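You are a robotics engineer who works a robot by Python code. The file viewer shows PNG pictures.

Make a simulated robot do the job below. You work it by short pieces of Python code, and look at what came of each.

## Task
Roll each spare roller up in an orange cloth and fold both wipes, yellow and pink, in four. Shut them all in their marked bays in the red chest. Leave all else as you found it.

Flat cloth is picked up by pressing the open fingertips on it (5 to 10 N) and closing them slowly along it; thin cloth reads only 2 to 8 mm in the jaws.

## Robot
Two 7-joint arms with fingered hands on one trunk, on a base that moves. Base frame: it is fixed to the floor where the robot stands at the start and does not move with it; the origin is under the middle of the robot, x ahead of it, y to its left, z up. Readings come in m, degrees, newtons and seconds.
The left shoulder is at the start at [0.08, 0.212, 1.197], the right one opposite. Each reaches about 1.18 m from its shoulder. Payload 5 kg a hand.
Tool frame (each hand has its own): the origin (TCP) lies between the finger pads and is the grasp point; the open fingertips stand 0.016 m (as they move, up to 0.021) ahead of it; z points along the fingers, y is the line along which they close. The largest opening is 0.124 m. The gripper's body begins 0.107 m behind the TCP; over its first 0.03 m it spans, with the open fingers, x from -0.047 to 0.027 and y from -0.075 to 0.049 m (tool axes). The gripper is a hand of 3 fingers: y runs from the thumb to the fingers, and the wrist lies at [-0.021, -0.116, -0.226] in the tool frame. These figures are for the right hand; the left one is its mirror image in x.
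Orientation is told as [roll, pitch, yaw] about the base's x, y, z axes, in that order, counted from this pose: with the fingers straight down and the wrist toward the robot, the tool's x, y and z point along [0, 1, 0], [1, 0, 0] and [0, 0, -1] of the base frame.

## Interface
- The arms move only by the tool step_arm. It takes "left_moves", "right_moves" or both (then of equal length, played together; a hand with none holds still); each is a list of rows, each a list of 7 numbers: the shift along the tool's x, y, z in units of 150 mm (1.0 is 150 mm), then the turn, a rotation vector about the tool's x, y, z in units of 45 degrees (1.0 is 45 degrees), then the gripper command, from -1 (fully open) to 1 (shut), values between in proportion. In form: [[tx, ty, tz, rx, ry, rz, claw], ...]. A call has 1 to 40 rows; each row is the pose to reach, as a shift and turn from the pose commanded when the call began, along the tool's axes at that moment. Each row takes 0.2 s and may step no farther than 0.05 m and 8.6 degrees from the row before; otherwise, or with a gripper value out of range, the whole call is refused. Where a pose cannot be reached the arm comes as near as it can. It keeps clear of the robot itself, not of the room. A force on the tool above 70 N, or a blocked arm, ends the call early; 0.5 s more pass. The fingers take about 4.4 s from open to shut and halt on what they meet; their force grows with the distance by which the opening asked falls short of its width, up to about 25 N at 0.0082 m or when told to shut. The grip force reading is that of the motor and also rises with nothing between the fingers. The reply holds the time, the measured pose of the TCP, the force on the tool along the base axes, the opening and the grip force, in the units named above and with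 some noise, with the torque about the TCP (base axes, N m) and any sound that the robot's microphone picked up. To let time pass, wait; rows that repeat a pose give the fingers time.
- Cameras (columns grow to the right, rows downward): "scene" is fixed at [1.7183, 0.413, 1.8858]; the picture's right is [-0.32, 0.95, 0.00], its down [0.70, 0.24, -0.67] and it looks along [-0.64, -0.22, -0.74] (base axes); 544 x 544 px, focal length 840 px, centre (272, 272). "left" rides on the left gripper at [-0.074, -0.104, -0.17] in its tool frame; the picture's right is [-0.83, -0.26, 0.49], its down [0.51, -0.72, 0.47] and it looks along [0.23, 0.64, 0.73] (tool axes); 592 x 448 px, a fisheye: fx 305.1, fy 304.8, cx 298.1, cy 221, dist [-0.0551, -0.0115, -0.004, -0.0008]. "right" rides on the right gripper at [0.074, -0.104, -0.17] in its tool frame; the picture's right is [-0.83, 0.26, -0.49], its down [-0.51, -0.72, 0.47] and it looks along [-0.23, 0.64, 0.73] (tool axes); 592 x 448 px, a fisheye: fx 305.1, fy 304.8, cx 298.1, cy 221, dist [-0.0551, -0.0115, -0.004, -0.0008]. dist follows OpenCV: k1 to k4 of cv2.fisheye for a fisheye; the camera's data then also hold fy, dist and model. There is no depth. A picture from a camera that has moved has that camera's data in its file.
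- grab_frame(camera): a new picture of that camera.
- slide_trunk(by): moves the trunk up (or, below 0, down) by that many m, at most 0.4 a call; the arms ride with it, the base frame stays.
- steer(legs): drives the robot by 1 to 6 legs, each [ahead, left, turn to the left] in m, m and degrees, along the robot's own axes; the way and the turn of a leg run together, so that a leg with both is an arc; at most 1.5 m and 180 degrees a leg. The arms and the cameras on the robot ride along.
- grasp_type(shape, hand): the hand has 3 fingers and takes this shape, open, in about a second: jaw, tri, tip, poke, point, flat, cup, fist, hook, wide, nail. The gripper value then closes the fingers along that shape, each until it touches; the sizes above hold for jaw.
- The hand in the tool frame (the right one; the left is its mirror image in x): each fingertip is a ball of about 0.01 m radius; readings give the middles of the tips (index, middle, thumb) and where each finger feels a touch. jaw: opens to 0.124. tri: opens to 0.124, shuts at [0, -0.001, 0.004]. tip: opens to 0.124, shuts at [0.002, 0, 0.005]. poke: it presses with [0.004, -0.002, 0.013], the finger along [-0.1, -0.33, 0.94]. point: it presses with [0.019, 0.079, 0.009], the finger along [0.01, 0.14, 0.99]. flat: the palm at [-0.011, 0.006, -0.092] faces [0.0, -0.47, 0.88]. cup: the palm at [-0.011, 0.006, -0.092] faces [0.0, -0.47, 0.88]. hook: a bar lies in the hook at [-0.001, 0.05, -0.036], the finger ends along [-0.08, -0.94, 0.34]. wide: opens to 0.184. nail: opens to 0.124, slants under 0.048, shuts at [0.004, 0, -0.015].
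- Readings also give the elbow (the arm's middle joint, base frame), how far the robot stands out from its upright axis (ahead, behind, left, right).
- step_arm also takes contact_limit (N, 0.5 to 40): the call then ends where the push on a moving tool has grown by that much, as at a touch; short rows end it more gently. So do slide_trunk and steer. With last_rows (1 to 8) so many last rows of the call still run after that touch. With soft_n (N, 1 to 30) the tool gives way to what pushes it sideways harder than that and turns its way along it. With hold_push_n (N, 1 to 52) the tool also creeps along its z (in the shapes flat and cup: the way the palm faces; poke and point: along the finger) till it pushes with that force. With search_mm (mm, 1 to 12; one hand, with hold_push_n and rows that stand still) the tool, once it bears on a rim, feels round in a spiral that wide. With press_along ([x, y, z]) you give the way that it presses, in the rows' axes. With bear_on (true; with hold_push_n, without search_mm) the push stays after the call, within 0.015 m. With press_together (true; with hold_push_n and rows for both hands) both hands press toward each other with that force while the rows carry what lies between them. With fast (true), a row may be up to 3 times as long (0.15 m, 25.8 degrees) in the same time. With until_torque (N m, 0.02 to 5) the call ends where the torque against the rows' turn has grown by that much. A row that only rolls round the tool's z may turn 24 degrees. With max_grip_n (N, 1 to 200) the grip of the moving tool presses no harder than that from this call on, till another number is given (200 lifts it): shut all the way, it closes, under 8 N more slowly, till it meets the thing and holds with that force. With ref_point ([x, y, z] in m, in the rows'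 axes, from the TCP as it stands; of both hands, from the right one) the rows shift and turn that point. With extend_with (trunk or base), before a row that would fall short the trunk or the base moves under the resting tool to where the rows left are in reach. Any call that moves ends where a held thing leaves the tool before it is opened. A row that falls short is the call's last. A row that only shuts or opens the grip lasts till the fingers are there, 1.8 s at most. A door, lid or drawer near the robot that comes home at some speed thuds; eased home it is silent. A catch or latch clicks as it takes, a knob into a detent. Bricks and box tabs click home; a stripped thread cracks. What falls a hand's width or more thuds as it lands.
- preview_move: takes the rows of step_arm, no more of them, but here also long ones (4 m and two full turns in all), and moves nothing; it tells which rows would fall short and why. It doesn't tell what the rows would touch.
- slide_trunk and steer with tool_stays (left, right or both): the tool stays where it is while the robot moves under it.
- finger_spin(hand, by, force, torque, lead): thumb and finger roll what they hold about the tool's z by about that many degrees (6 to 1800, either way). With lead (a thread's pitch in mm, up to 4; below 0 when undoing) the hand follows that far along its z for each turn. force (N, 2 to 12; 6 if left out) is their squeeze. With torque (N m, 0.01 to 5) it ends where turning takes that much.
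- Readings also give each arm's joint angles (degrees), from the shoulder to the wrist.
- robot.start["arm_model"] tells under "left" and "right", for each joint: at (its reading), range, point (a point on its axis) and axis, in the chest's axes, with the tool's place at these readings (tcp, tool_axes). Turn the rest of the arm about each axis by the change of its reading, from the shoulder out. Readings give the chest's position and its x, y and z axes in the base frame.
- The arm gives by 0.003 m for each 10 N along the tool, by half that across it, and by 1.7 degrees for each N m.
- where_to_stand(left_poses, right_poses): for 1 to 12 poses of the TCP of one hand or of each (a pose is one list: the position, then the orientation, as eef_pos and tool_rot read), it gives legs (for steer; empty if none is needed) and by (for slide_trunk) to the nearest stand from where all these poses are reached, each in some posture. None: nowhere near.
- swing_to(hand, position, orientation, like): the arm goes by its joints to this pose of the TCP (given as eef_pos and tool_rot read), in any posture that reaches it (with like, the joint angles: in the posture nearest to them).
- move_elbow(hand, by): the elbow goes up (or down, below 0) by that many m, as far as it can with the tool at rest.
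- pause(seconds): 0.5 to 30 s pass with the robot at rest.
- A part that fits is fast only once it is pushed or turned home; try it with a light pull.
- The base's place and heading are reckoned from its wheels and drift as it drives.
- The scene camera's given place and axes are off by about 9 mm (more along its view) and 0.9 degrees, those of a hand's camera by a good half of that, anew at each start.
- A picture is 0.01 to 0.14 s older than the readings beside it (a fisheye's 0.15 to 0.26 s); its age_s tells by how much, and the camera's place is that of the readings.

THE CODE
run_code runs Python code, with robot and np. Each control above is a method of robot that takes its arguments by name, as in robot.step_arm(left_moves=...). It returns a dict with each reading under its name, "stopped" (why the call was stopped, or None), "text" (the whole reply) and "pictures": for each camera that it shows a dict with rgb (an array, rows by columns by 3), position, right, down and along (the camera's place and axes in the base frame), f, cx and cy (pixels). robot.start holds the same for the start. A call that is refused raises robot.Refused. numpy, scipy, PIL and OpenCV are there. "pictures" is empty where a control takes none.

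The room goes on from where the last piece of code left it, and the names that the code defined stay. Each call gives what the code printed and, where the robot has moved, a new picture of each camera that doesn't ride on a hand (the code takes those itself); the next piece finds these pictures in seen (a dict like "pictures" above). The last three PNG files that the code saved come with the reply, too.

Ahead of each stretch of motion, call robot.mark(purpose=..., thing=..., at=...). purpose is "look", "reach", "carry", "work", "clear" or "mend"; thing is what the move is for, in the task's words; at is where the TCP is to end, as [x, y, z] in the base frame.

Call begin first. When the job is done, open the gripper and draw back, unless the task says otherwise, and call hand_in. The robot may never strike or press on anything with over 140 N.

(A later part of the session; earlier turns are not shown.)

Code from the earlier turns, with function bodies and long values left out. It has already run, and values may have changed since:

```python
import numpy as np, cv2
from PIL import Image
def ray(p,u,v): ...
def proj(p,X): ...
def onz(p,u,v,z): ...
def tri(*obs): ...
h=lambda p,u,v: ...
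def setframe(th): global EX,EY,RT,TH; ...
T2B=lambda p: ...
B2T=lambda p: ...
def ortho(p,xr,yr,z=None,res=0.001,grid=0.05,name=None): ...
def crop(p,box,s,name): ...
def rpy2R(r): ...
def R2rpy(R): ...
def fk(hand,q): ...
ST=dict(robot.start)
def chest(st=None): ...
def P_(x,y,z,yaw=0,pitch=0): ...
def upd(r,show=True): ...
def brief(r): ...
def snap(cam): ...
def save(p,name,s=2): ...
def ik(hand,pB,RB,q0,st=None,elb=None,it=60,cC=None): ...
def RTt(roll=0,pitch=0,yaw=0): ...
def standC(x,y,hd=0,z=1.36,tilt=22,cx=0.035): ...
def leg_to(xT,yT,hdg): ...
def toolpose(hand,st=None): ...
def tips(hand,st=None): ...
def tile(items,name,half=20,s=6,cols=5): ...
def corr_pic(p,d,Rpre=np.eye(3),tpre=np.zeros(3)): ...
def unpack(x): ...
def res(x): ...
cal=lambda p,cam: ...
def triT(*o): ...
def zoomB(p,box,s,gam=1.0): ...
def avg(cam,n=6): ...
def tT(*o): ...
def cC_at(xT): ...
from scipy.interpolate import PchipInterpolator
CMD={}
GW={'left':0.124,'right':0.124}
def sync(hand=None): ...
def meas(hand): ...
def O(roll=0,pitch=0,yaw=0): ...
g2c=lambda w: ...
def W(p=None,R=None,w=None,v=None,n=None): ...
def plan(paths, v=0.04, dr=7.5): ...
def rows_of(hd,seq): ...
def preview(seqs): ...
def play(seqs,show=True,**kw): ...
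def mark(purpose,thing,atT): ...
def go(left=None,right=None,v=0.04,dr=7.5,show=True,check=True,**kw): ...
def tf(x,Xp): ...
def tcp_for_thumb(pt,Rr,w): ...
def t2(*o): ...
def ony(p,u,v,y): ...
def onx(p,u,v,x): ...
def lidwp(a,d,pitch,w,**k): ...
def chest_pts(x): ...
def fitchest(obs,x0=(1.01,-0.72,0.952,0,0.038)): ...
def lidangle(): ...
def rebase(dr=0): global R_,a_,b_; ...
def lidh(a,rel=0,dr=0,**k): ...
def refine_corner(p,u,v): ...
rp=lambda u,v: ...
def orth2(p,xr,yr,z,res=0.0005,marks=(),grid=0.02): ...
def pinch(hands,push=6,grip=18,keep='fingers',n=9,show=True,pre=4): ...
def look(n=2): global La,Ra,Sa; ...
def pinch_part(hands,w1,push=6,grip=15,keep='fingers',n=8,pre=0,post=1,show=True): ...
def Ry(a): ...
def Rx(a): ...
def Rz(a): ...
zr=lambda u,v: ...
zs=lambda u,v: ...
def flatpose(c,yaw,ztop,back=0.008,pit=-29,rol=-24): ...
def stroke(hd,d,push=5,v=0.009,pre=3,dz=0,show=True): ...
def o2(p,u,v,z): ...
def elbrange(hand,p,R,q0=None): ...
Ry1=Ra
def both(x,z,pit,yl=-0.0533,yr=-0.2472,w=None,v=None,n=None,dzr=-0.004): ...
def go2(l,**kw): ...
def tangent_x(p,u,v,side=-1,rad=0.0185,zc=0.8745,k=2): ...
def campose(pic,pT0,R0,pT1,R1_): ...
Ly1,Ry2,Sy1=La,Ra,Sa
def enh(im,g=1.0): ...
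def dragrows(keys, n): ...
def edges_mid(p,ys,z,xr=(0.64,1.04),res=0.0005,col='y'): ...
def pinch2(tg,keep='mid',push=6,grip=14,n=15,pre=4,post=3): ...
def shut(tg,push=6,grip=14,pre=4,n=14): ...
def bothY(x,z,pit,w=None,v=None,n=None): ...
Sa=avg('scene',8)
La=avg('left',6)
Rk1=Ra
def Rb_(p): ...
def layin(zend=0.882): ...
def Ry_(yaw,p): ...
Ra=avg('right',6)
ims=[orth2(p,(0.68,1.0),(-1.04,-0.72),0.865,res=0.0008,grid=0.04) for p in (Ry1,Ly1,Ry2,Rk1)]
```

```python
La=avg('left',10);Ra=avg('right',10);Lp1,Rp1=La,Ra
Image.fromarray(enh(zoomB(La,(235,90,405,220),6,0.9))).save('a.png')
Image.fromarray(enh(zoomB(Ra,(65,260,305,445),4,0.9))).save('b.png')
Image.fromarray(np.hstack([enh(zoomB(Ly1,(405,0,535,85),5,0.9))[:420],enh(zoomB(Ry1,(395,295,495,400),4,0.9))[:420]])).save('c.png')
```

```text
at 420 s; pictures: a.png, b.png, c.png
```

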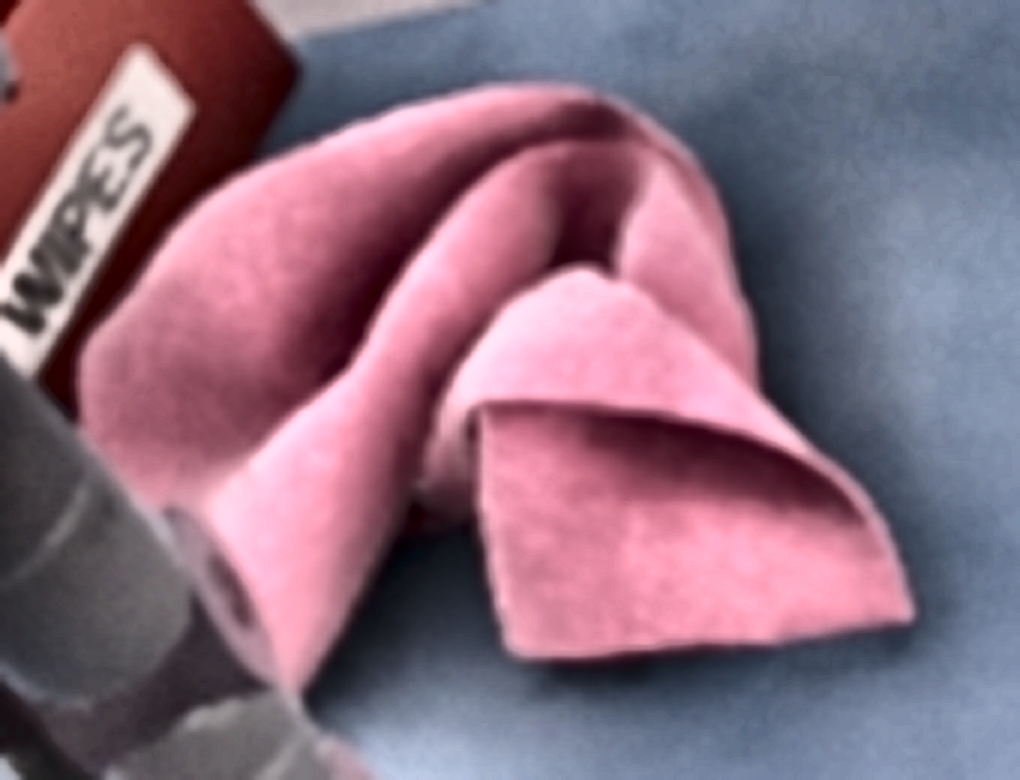

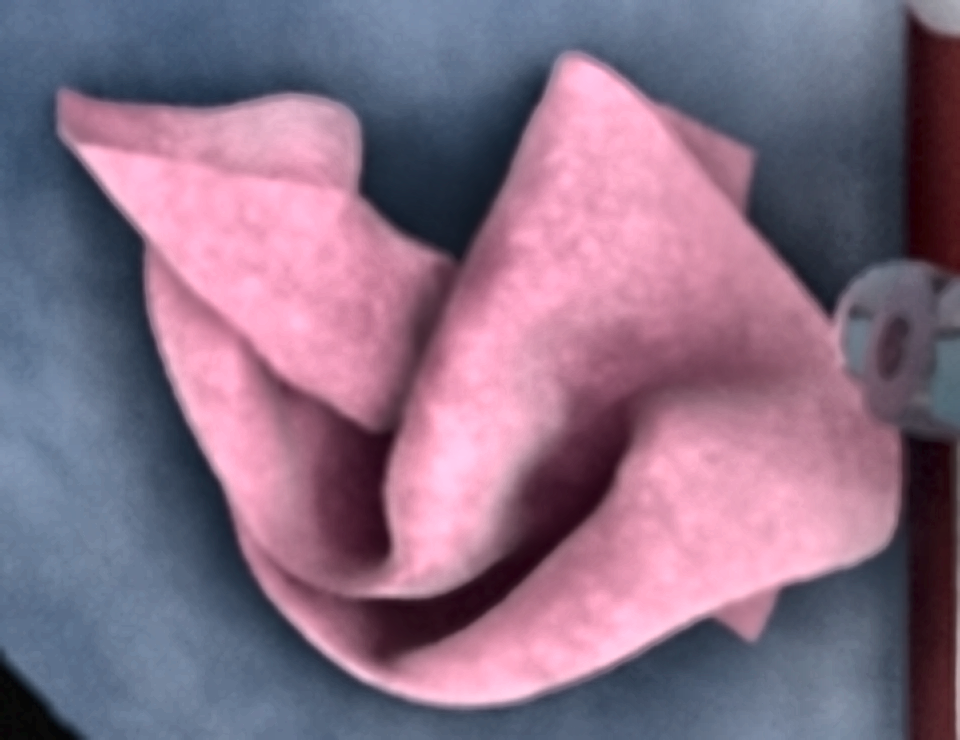

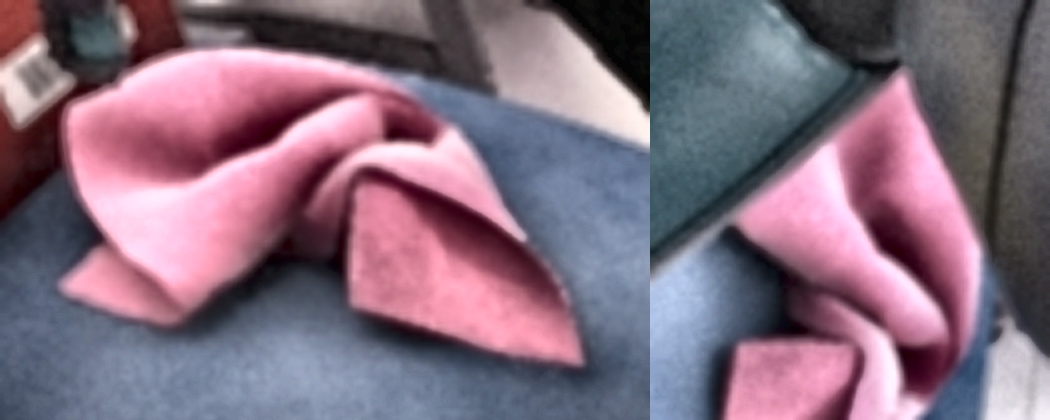

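```python
print('P2',tT((Rp1,253,298),(Rk1,105,362.5)),'P3',tT((Rp1,252.5,419),(Rk1,201,414)))
cT=np.array([-0.005,-0.077,0.016])
def thumbpose(c,yaw,pit=-25):
    Rr=Ry_(yaw,pit);return np.array(c)-Rr@cT,Rr
pP,RP=thumbpose((0.913,-0.795,0.858),-90);print(pP)
elbrange('left',pP,RP);elbrange('left',pP+[0,0.55,0],RP)
mark('reach','corner of the pink wipe',pP)
r=go(left=[W((0.80,-0.70,0.975),Ry_(-65,-8),w=0.06),W(pP+[-0.03,0.06,0.07],Ry_(-85,-20),w=0.11),W(pP+[0,0.035,0.02],RP,w=0.124,v=0.02)],
     right=[W((0.89,-0.96,1.02),Ry_(65,0)),W((0.86,-1.07,1.02),Ry_(60,0)),W()])
look(4)
print([np.round(B2T(t),4) for t in tips('left')])
Image.fromarray(np.hstack([orth2(p,(0.80,1.0),(-0.92,-0.72),z,res=0.0004,grid=0.02,marks=[(0.913,-0.795)]) for p,z in ((La,0.858),(Ra,0.853))])).save('c.png')
```

```text
P2 (array([ 0.9283, -0.7832,  0.8564]), [0.0018, 0.0018]) P3 (array([ 0.9265, -0.9202,  0.8603]), [0.0022, 0.0022])
[ 0.918 -0.858  0.905]
left [ 0.918 -0.858  0.905] elb[ 0.59 -0.38  1.01] err0 mg13(j2) | elb[ 0.65 -0.33  1.06] err0 mg21(j2) | elb[ 0.68 -0.3   1.1 ] err0 mg24(j2) | elb[ 0.71 -0.29  1.15] err0 mg26(j2)
left [ 0.918 -0.308  0.905] elb[ 0.53 -0.25  0.95] err5 mg0(j6) | elb[ 0.5  -0.06  1.  ] err0 mg27(j6) | elb[0.52 0.04 1.1 ] err0 mg46(j5) | elb[0.56 0.07 1.2 ] err0 mg22(j5)
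t=423.1 stopped=None
 left: T[ 0.9147 -0.8229  0.9217] rpyT[ -0.1 -25.  -90.3] F_T[-0.1 -0.4  0.9] w=0.0822 gf=0.0 elbT[ 0.624 -0.314  1.032] q=[56.3, -0.6, -50.0, 69.3, 79.1, -56.5, -54.1]
 right: T[ 0.8614 -1.0704  1.0192] rpyT[-0.2 -0.1 60.3] F_T[ 0.3  0.2 -0.1] w=0.0447 gf=0.0 elbT[ 0.38  -1.164  1.274] q=[53.3, 76.7, -43.8, 83.2, 113.4, -68.7, -65.3]
  | left joints allow a turn about the tool's z of: [120.0, -210.0]
  | right joints allow a turn about the tool's z of: [210.0, -120.0]
  | stops so far: 2
   left meas-cmd mm [-3.3  0.1 -3.3] deg 0.4 rows 11
   right meas-cmd mm [ 1.4 -0.4 -0.8] deg 0.4 rows 11
[array([ 0.905 , -0.8723,  0.9382]), array([ 0.9303, -0.8715,  0.939 ]), array([ 0.915 , -0.7764,  0.8958])]
at 425 s; pictures: scene, a.png, b.png, c.png
```

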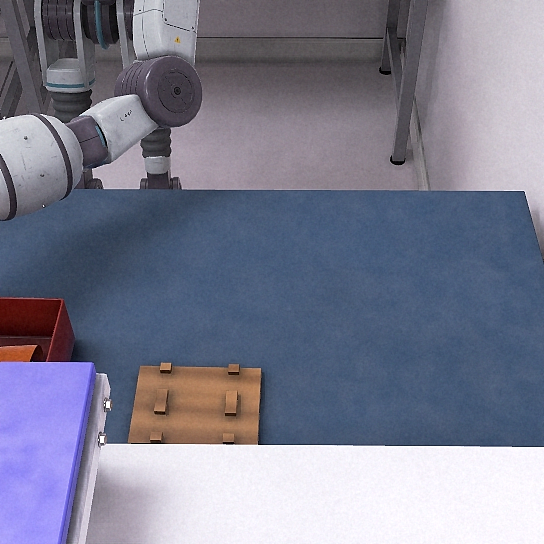

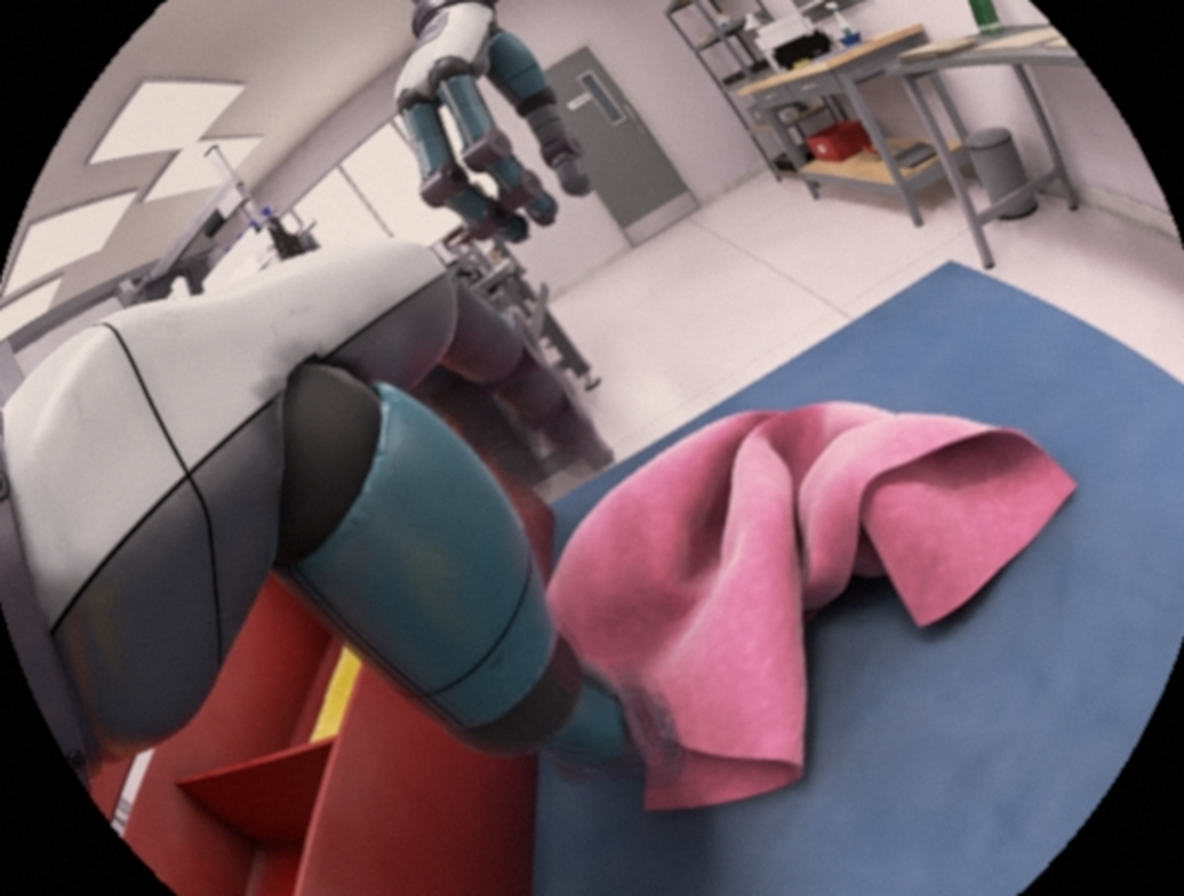

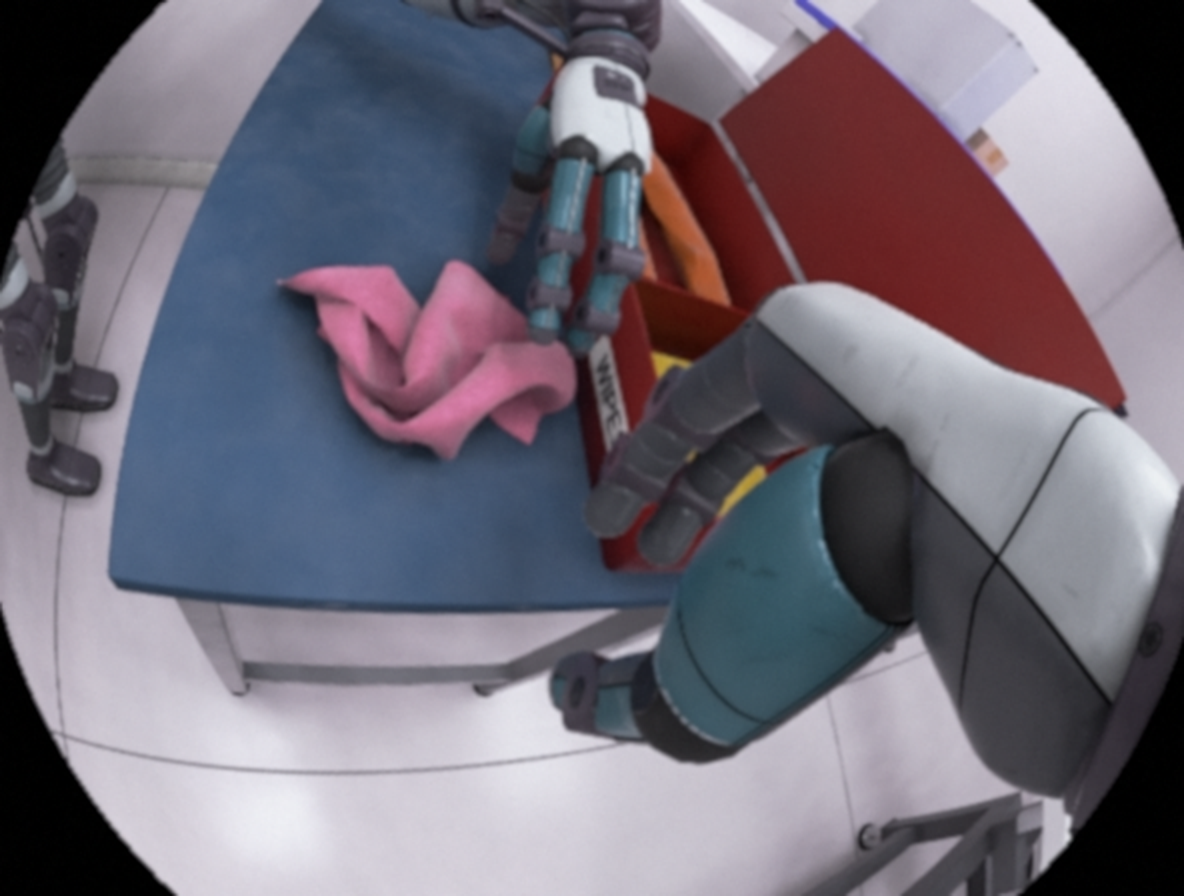

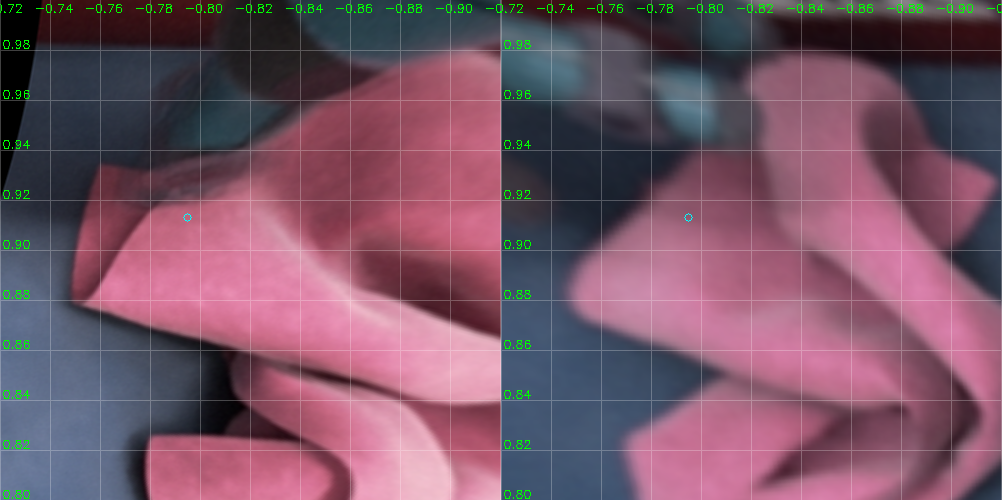

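```python
upd(robot.pause(seconds=0.5),False);sync()
La=avg('left',6);Ra=avg('right',6)
print('near Uturn',t2((La,1076,487),(Lp1,774,386)),'Q1',t2((La,924,626),(Lp1,641,398)))
print('table corner',t2((La,950,261),(Lp1,926,151)),' R:',o2(Ra,110,573,0.85))
print('P2 L+R',t2((La,645,809),(Rp1,506,596)))
ia=zoomB(La,(0,0,592,448),2);ib=zoomB(Ra,(0,0,592,448),2)
for im,p in((ia,La),(ib,Ra)):
    for hd in('left','right'):
        for t in tips(hd):
            u,v=proj(p,t);cv2.circle(im,(int(u*2+.5),int(v*2+.5)),5,(0,255,0),1)
Image.fromarray(ia).save('a.png');Image.fromarray(ib[150:450,400:750]).resize((1050,900),Image.BICUBIC).save('b.png')
print([np.round(B2T(t),4) for t in tips('left')],ST['left_fingertips'])
```

```text
near Uturn (array([ 0.7421, -0.7962,  0.8524]), [0.0025, 0.0025]) Q1 (array([ 0.8239, -0.7831,  0.8561]), [0.0021, 0.0021])
table corner (array([ 0.6535, -1.0239,  0.8445]), [0.0008, 0.0008])  R: [ 0.647 -1.029  0.85 ]
P2 L+R (array([ 0.943 , -0.7749,  0.8316]), [0.0044, 0.0044])
[array([ 0.9051, -0.8894,  0.9479]), array([ 0.9298, -0.8899,  0.9462]), array([ 0.9143, -0.7585,  0.8894])] [[-0.0087, 0.0712, 0.004], [0.016, 0.0709, 0.0056], [-0.0002, -0.0722, 0.0019]]
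at 430 s; pictures: scene, a.png, b.png
```

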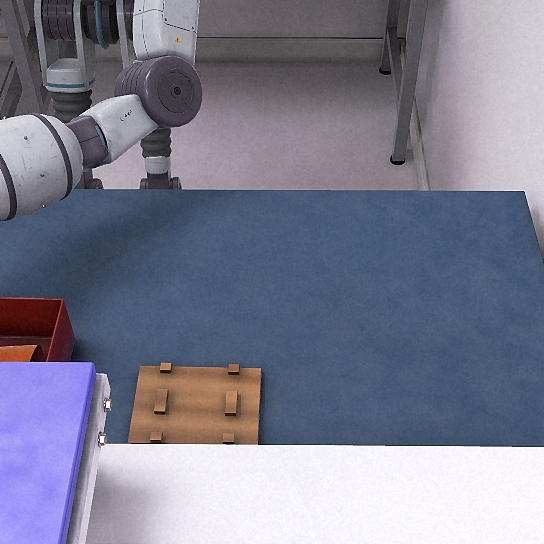

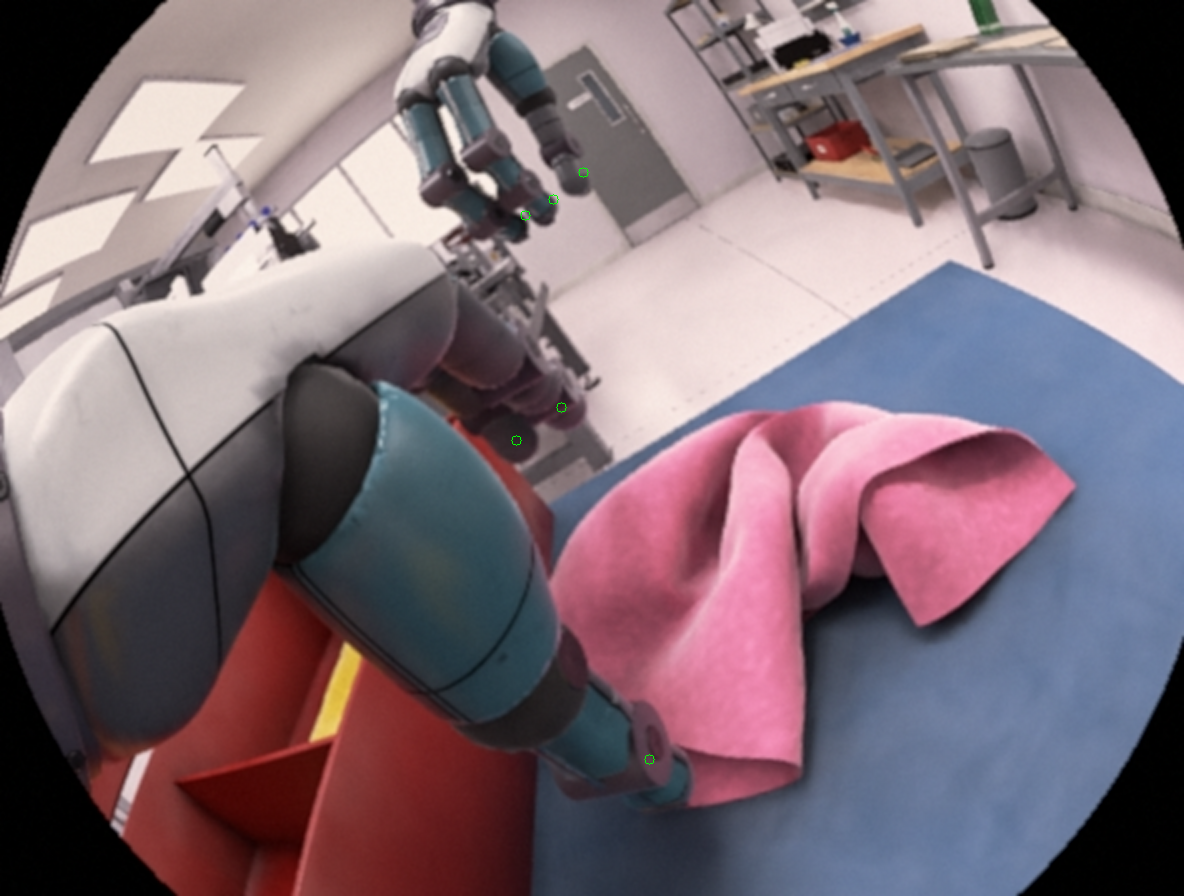

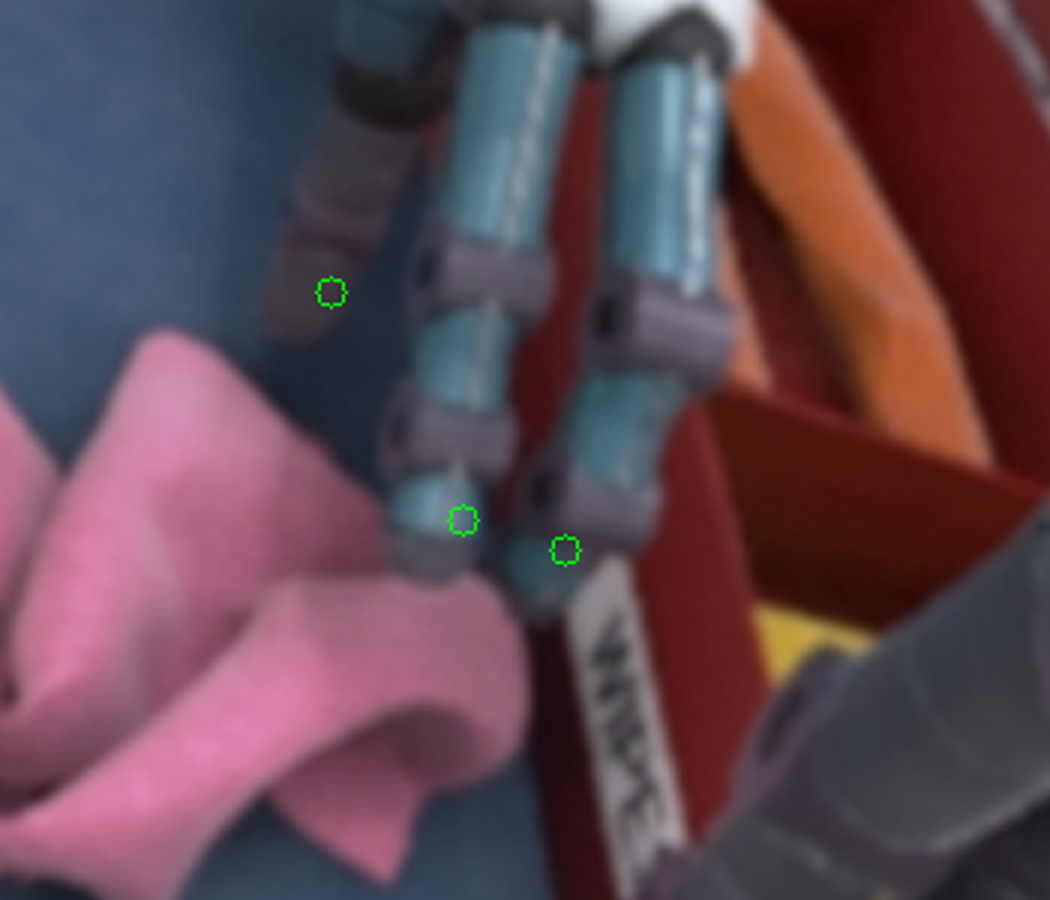

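```python
print(o2(La,645,809,0.849),o2(La,803,778,0.85))
pP,RP=thumbpose((0.922,-0.774,0.851),-90)
r=go(left=[W(pP+[0,0.012,0.009],RP,v=0.008),W(pP+[0,0,0.004],RP,v=0.006)])
La=avg('left',3);save(La,'a.png')
def press_drag(hd,keys,n,push=5,pre=0,show=True,posef=None):
    t=np.linspace(0,1,len(keys));f=np.linspace(0,1,n+1)[1:];f=0.5*f+0.5*f*f*(3-2*f)
    K=PchipInterpolator(t,np.array(keys,float))(f)
    s=[(*posef(keys[0]),GW[hd])]*pre+[(*posef(k),GW[hd]) for k in K]
    tx=preview({hd:s})
    if 'every row' not in tx: print(tx);return
    R0=CMD[hd][1]
    return play({hd:s},show,hold_push_n=push,press_along=[float(a) for a in R0.T@[0,0,-1]])
```

```text
[ 0.939 -0.765  0.849] [ 0.88  -0.752  0.85 ]
t=433.7 stopped=None
 left: T[ 0.9273 -0.8364  0.9019] rpyT[  0.3 -24.9 -89.9] F_T[ 0.2 -0.3  0.7] w=0.1179 gf=0.0 elbT[ 0.638 -0.32   1.048] q=[59.3, -1.0, -55.1, 64.0, 84.3, -51.7, -57.0]
 right: T[ 0.8613 -1.0707  1.0191] rpyT[-0.2 -0.1 60.3] F_T[0.1 0.4 0. ] w=0.0447 gf=0.0 elbT[ 0.38  -1.164  1.274] q=[53.3, 76.6, -43.8, 83.1, 113.4, -68.7, -65.3]
  | left joints allow a turn about the tool's z of: [60.0, -190.0]
  | stops so far: 2
   left meas-cmd mm [ 0.3  0.6 -0.1] deg 0.4 rows 5
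at 434 s; pictures: scene, a.png
```

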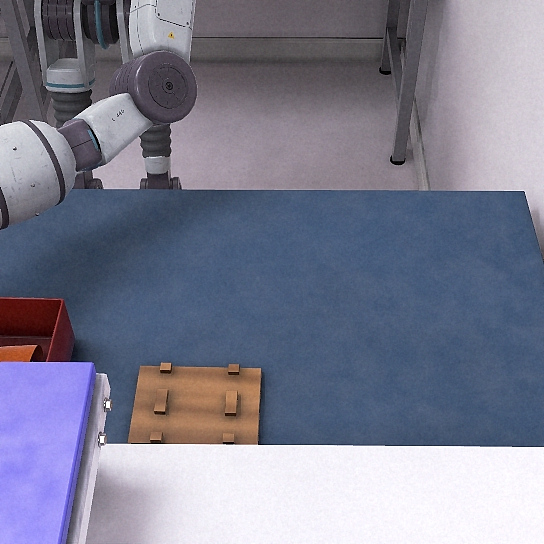

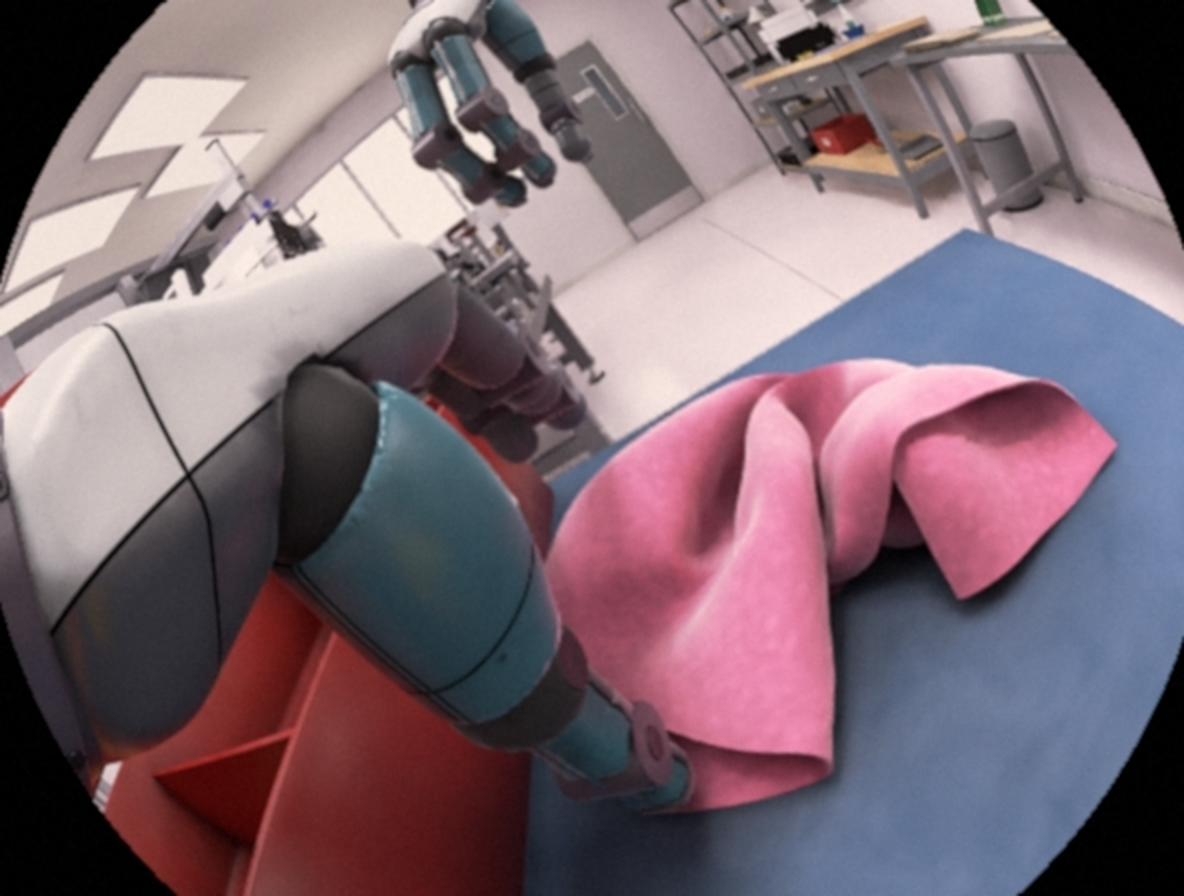

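```python
mark('work','pink wipe',(0.92,-0.56,0.90))
zc=0.853
pf=lambda k: thumbpose((k[0],k[1],zc),k[2])
r=press_drag('left',[(0.922,-0.776,-90),(0.920,-0.64,-90),(0.915,-0.50,-90)],18,pre=5,posef=pf)
look()
```

```text
t=439.6 stopped=None
 left: T[ 0.9202 -0.5635  0.8944] rpyT[  0.4 -24.6 -90. ] F_T[-0.3 -1.9  6. ] w=0.1128 gf=0.1 elbT[ 0.573 -0.119  1.02 ] q=[50.2, 22.8, -44.5, 82.7, 93.4, -62.4, -63.5]
 right: T[ 0.8609 -1.0709  1.0194] rpyT[-0.2 -0.1 60.3] F_T[ 0.2  0.3 -0.2] w=0.0447 gf=0.1 elbT[ 0.38  -1.164  1.274] q=[53.2, 76.6, -43.8, 83.1, 113.5, -68.7, -65.4]
  | left joints allow a turn about the tool's z of: [130.0, -160.0]
  | stops so far: 2
   left meas-cmd mm [0. 0. 0.] deg 0.0 rows 23
at 441 s; pictures: scene, a.png, b.png
```

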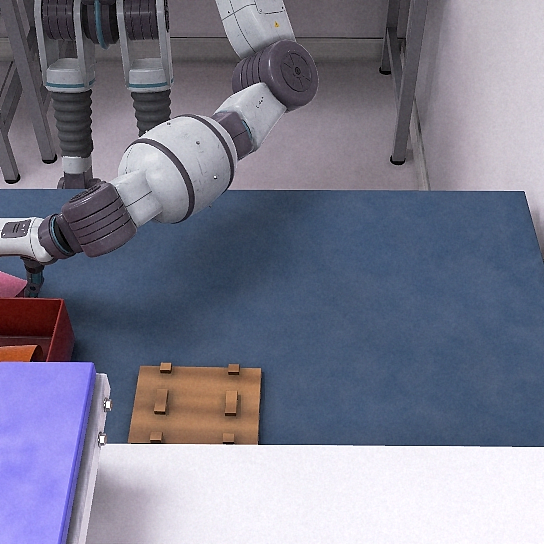

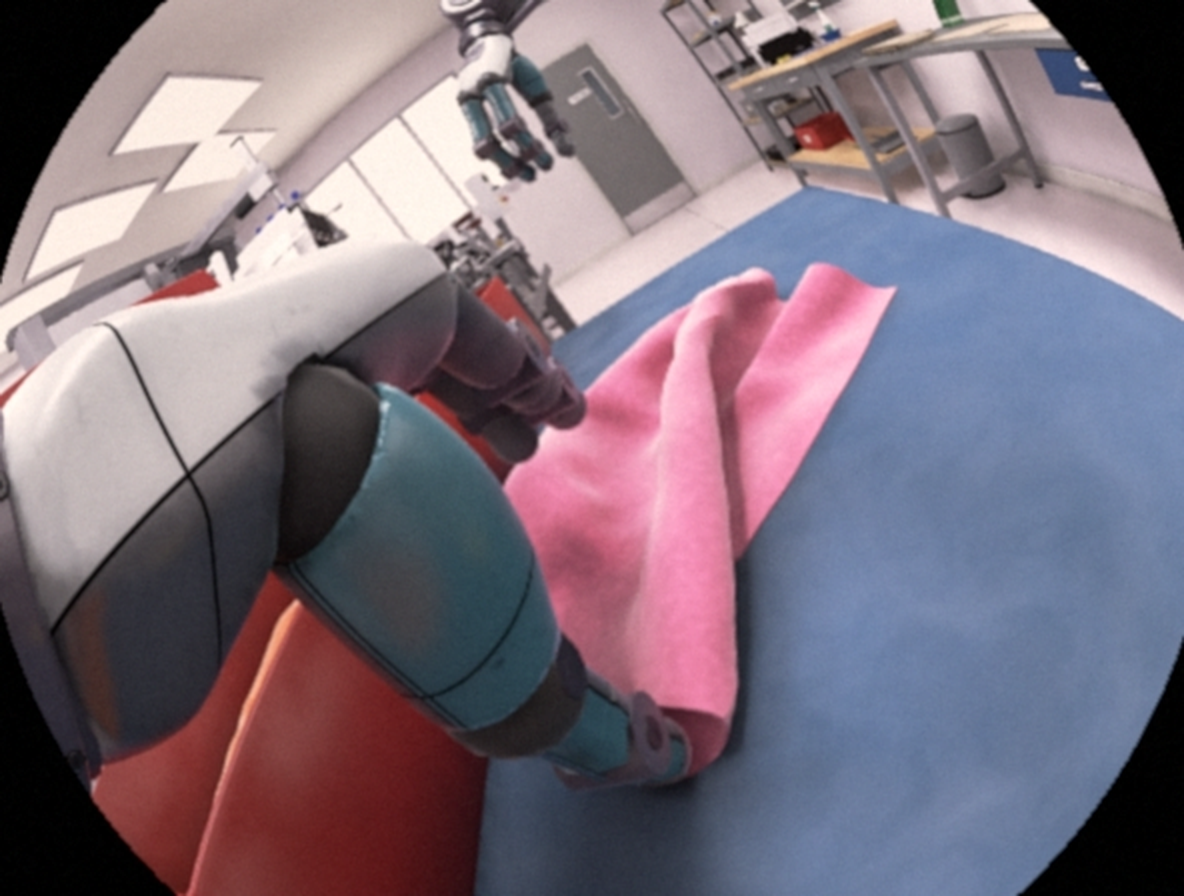

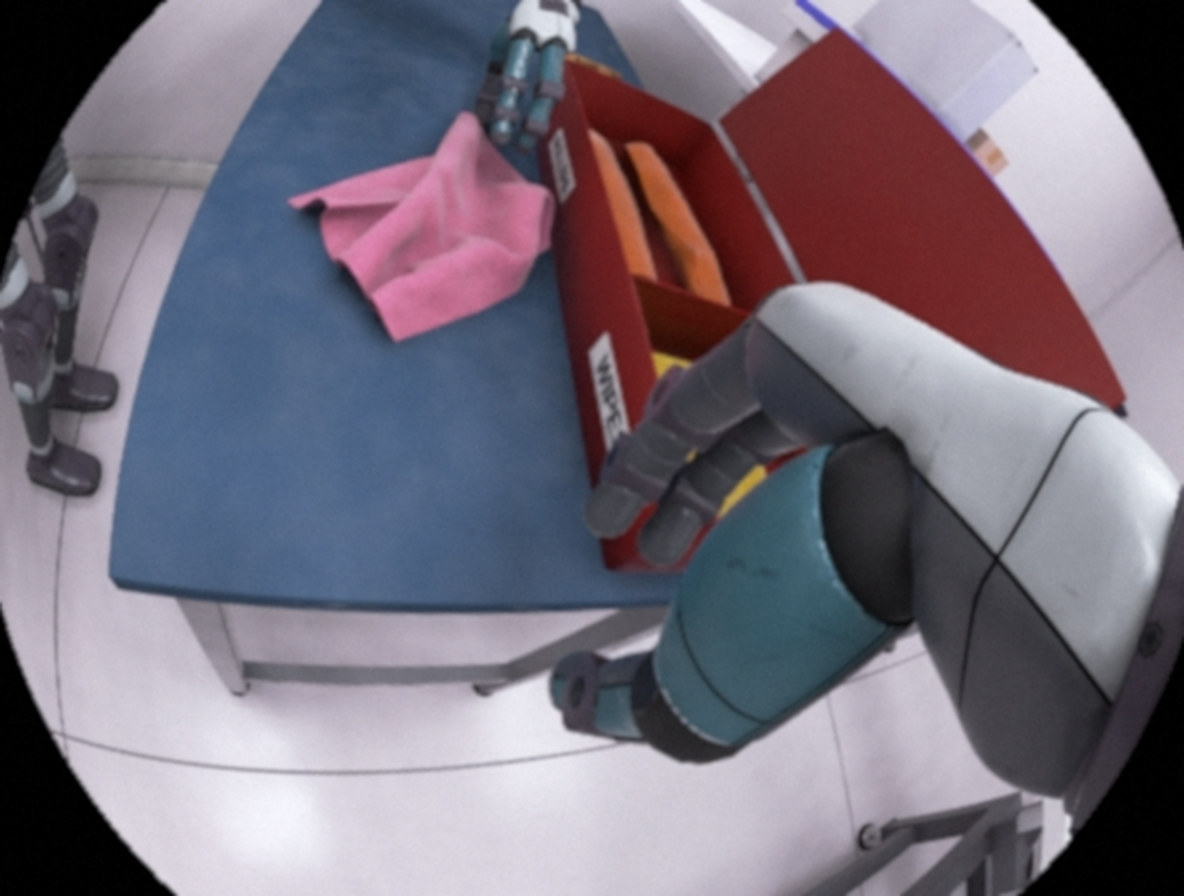

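```python
La=avg('left',6);Ra=avg('right',6)
Image.fromarray(np.hstack([enh(orth2(p,(0.66,1.0),(-0.84,-0.48),z,res=0.0006,grid=0.02)) for p,z in ((La,0.853),(Ra,0.853))])).save('c.png')
Image.fromarray(enh(zoomB(Ra,(135,45,290,180),6))).save('b.png')
Image.fromarray(enh(zoomB(La,(240,120,460,400),3.5))).save('a.png')
print(t2((La,895,288),(Ra,289,204)),o2(La,740,558,0.853),o2(Ra,433,156,0.853))
```

```text
(array([ 0.7309, -0.7087,  0.8476]), [0.0032, 0.0032]) [ 0.878 -0.574  0.853] [ 0.858 -0.596  0.853]
at 445 s; pictures: c.png, b.png, a.png
```

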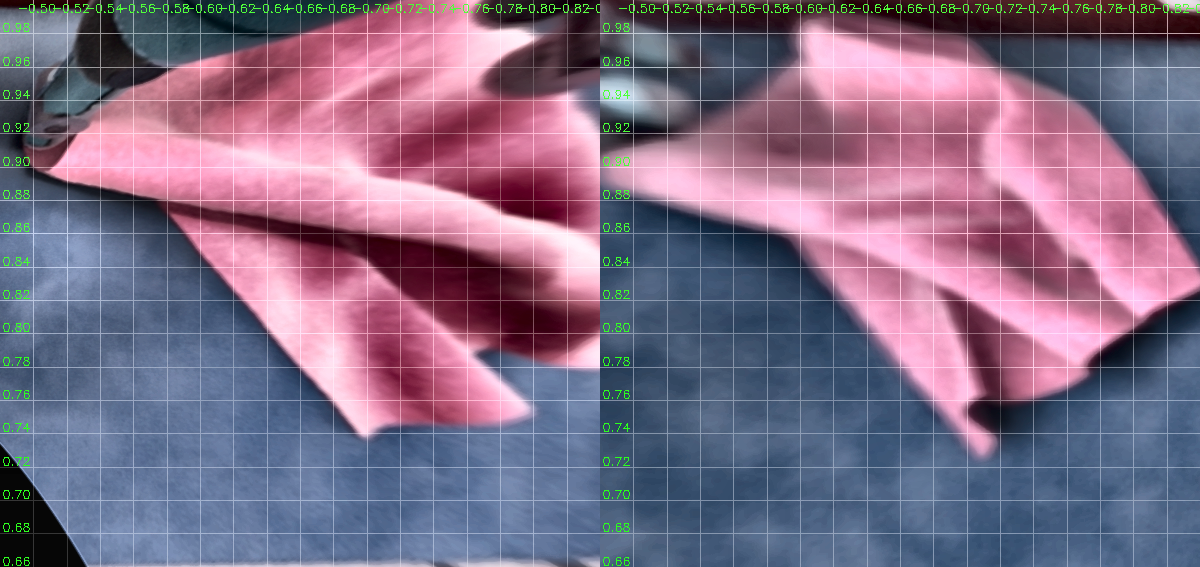

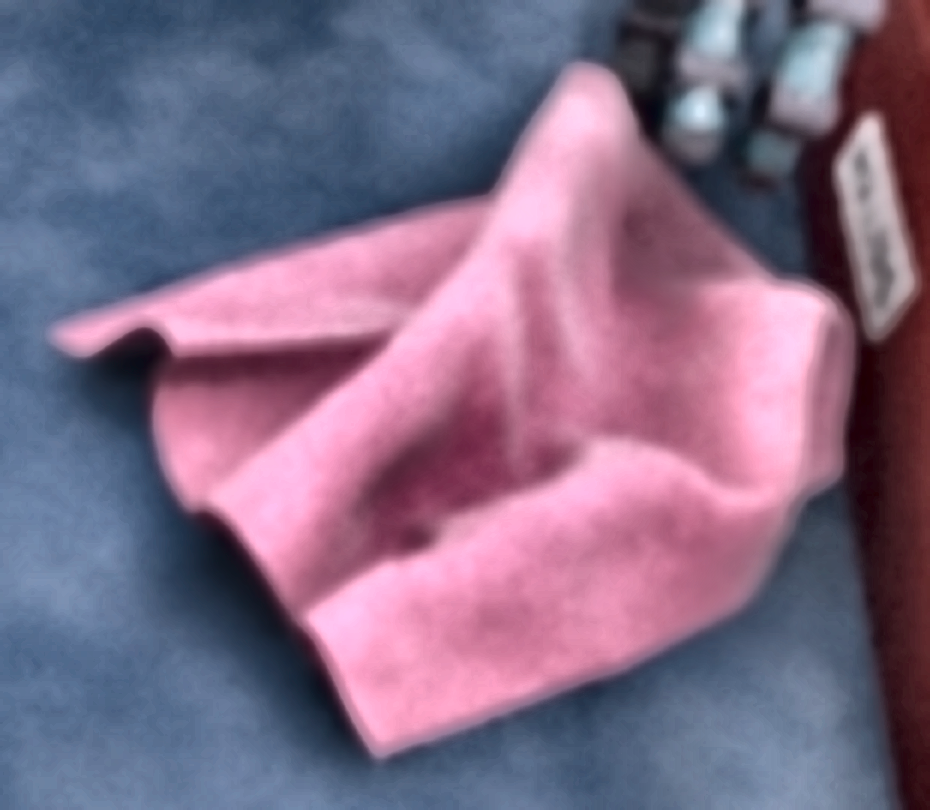

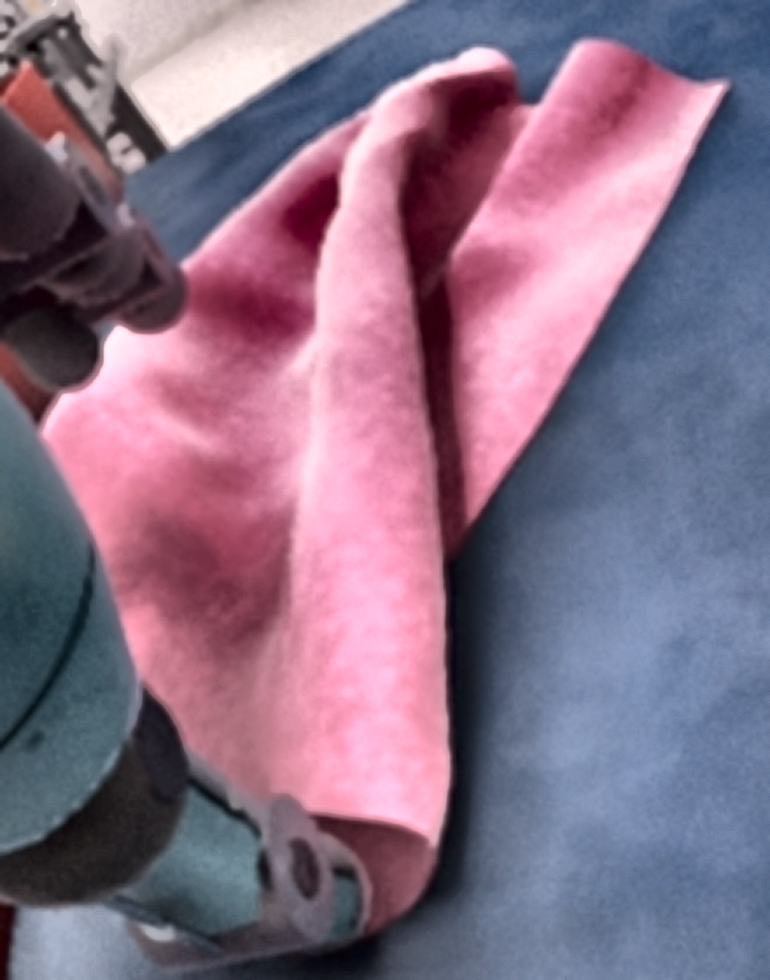

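```python
mark('carry','pink wipe',(0.895,-0.21,0.90))
zc=CMD['left'][0][2]+(RP@cT)[2];print(zc)
r=press_drag('left',[(0.915,-0.50,-90),(0.895,-0.33,-90),(0.89,-0.15,-90)],20,posef=pf)
look(3)
Image.fromarray(enh(orth2(Sa,(0.66,1.04),(-0.56,-0.10),0.858,res=0.0005,grid=0.02))).save('c.png')
```

```text
0.8473574692533797
t=449.5 stopped=None
 left: T[ 0.8955 -0.2124  0.8956] rpyT[ -0.3 -24.9 -89.7] F_T[-0.3 -1.8  5.8] w=0.1104 gf=0.0 elbT[0.478 0.038 1.064] q=[41.5, 43.9, -27.2, 77.7, 111.0, -81.7, -83.6]
 right: T[ 0.861  -1.0713  1.0192] rpyT[-0.2 -0.1 60.3] F_T[ 0.3  0.2 -0.2] w=0.0447 gf=0.1 elbT[ 0.38  -1.164  1.274] q=[53.3, 76.6, -43.8, 83.1, 113.5, -68.7, -65.4]
  | left joints allow a turn about the tool's z of: [100.0, -230.0]
  | stops so far: 2
   left meas-cmd mm [0. 0. 0.] deg 0.0 rows 20
at 451 s; pictures: scene, a.png, b.png, c.png
```

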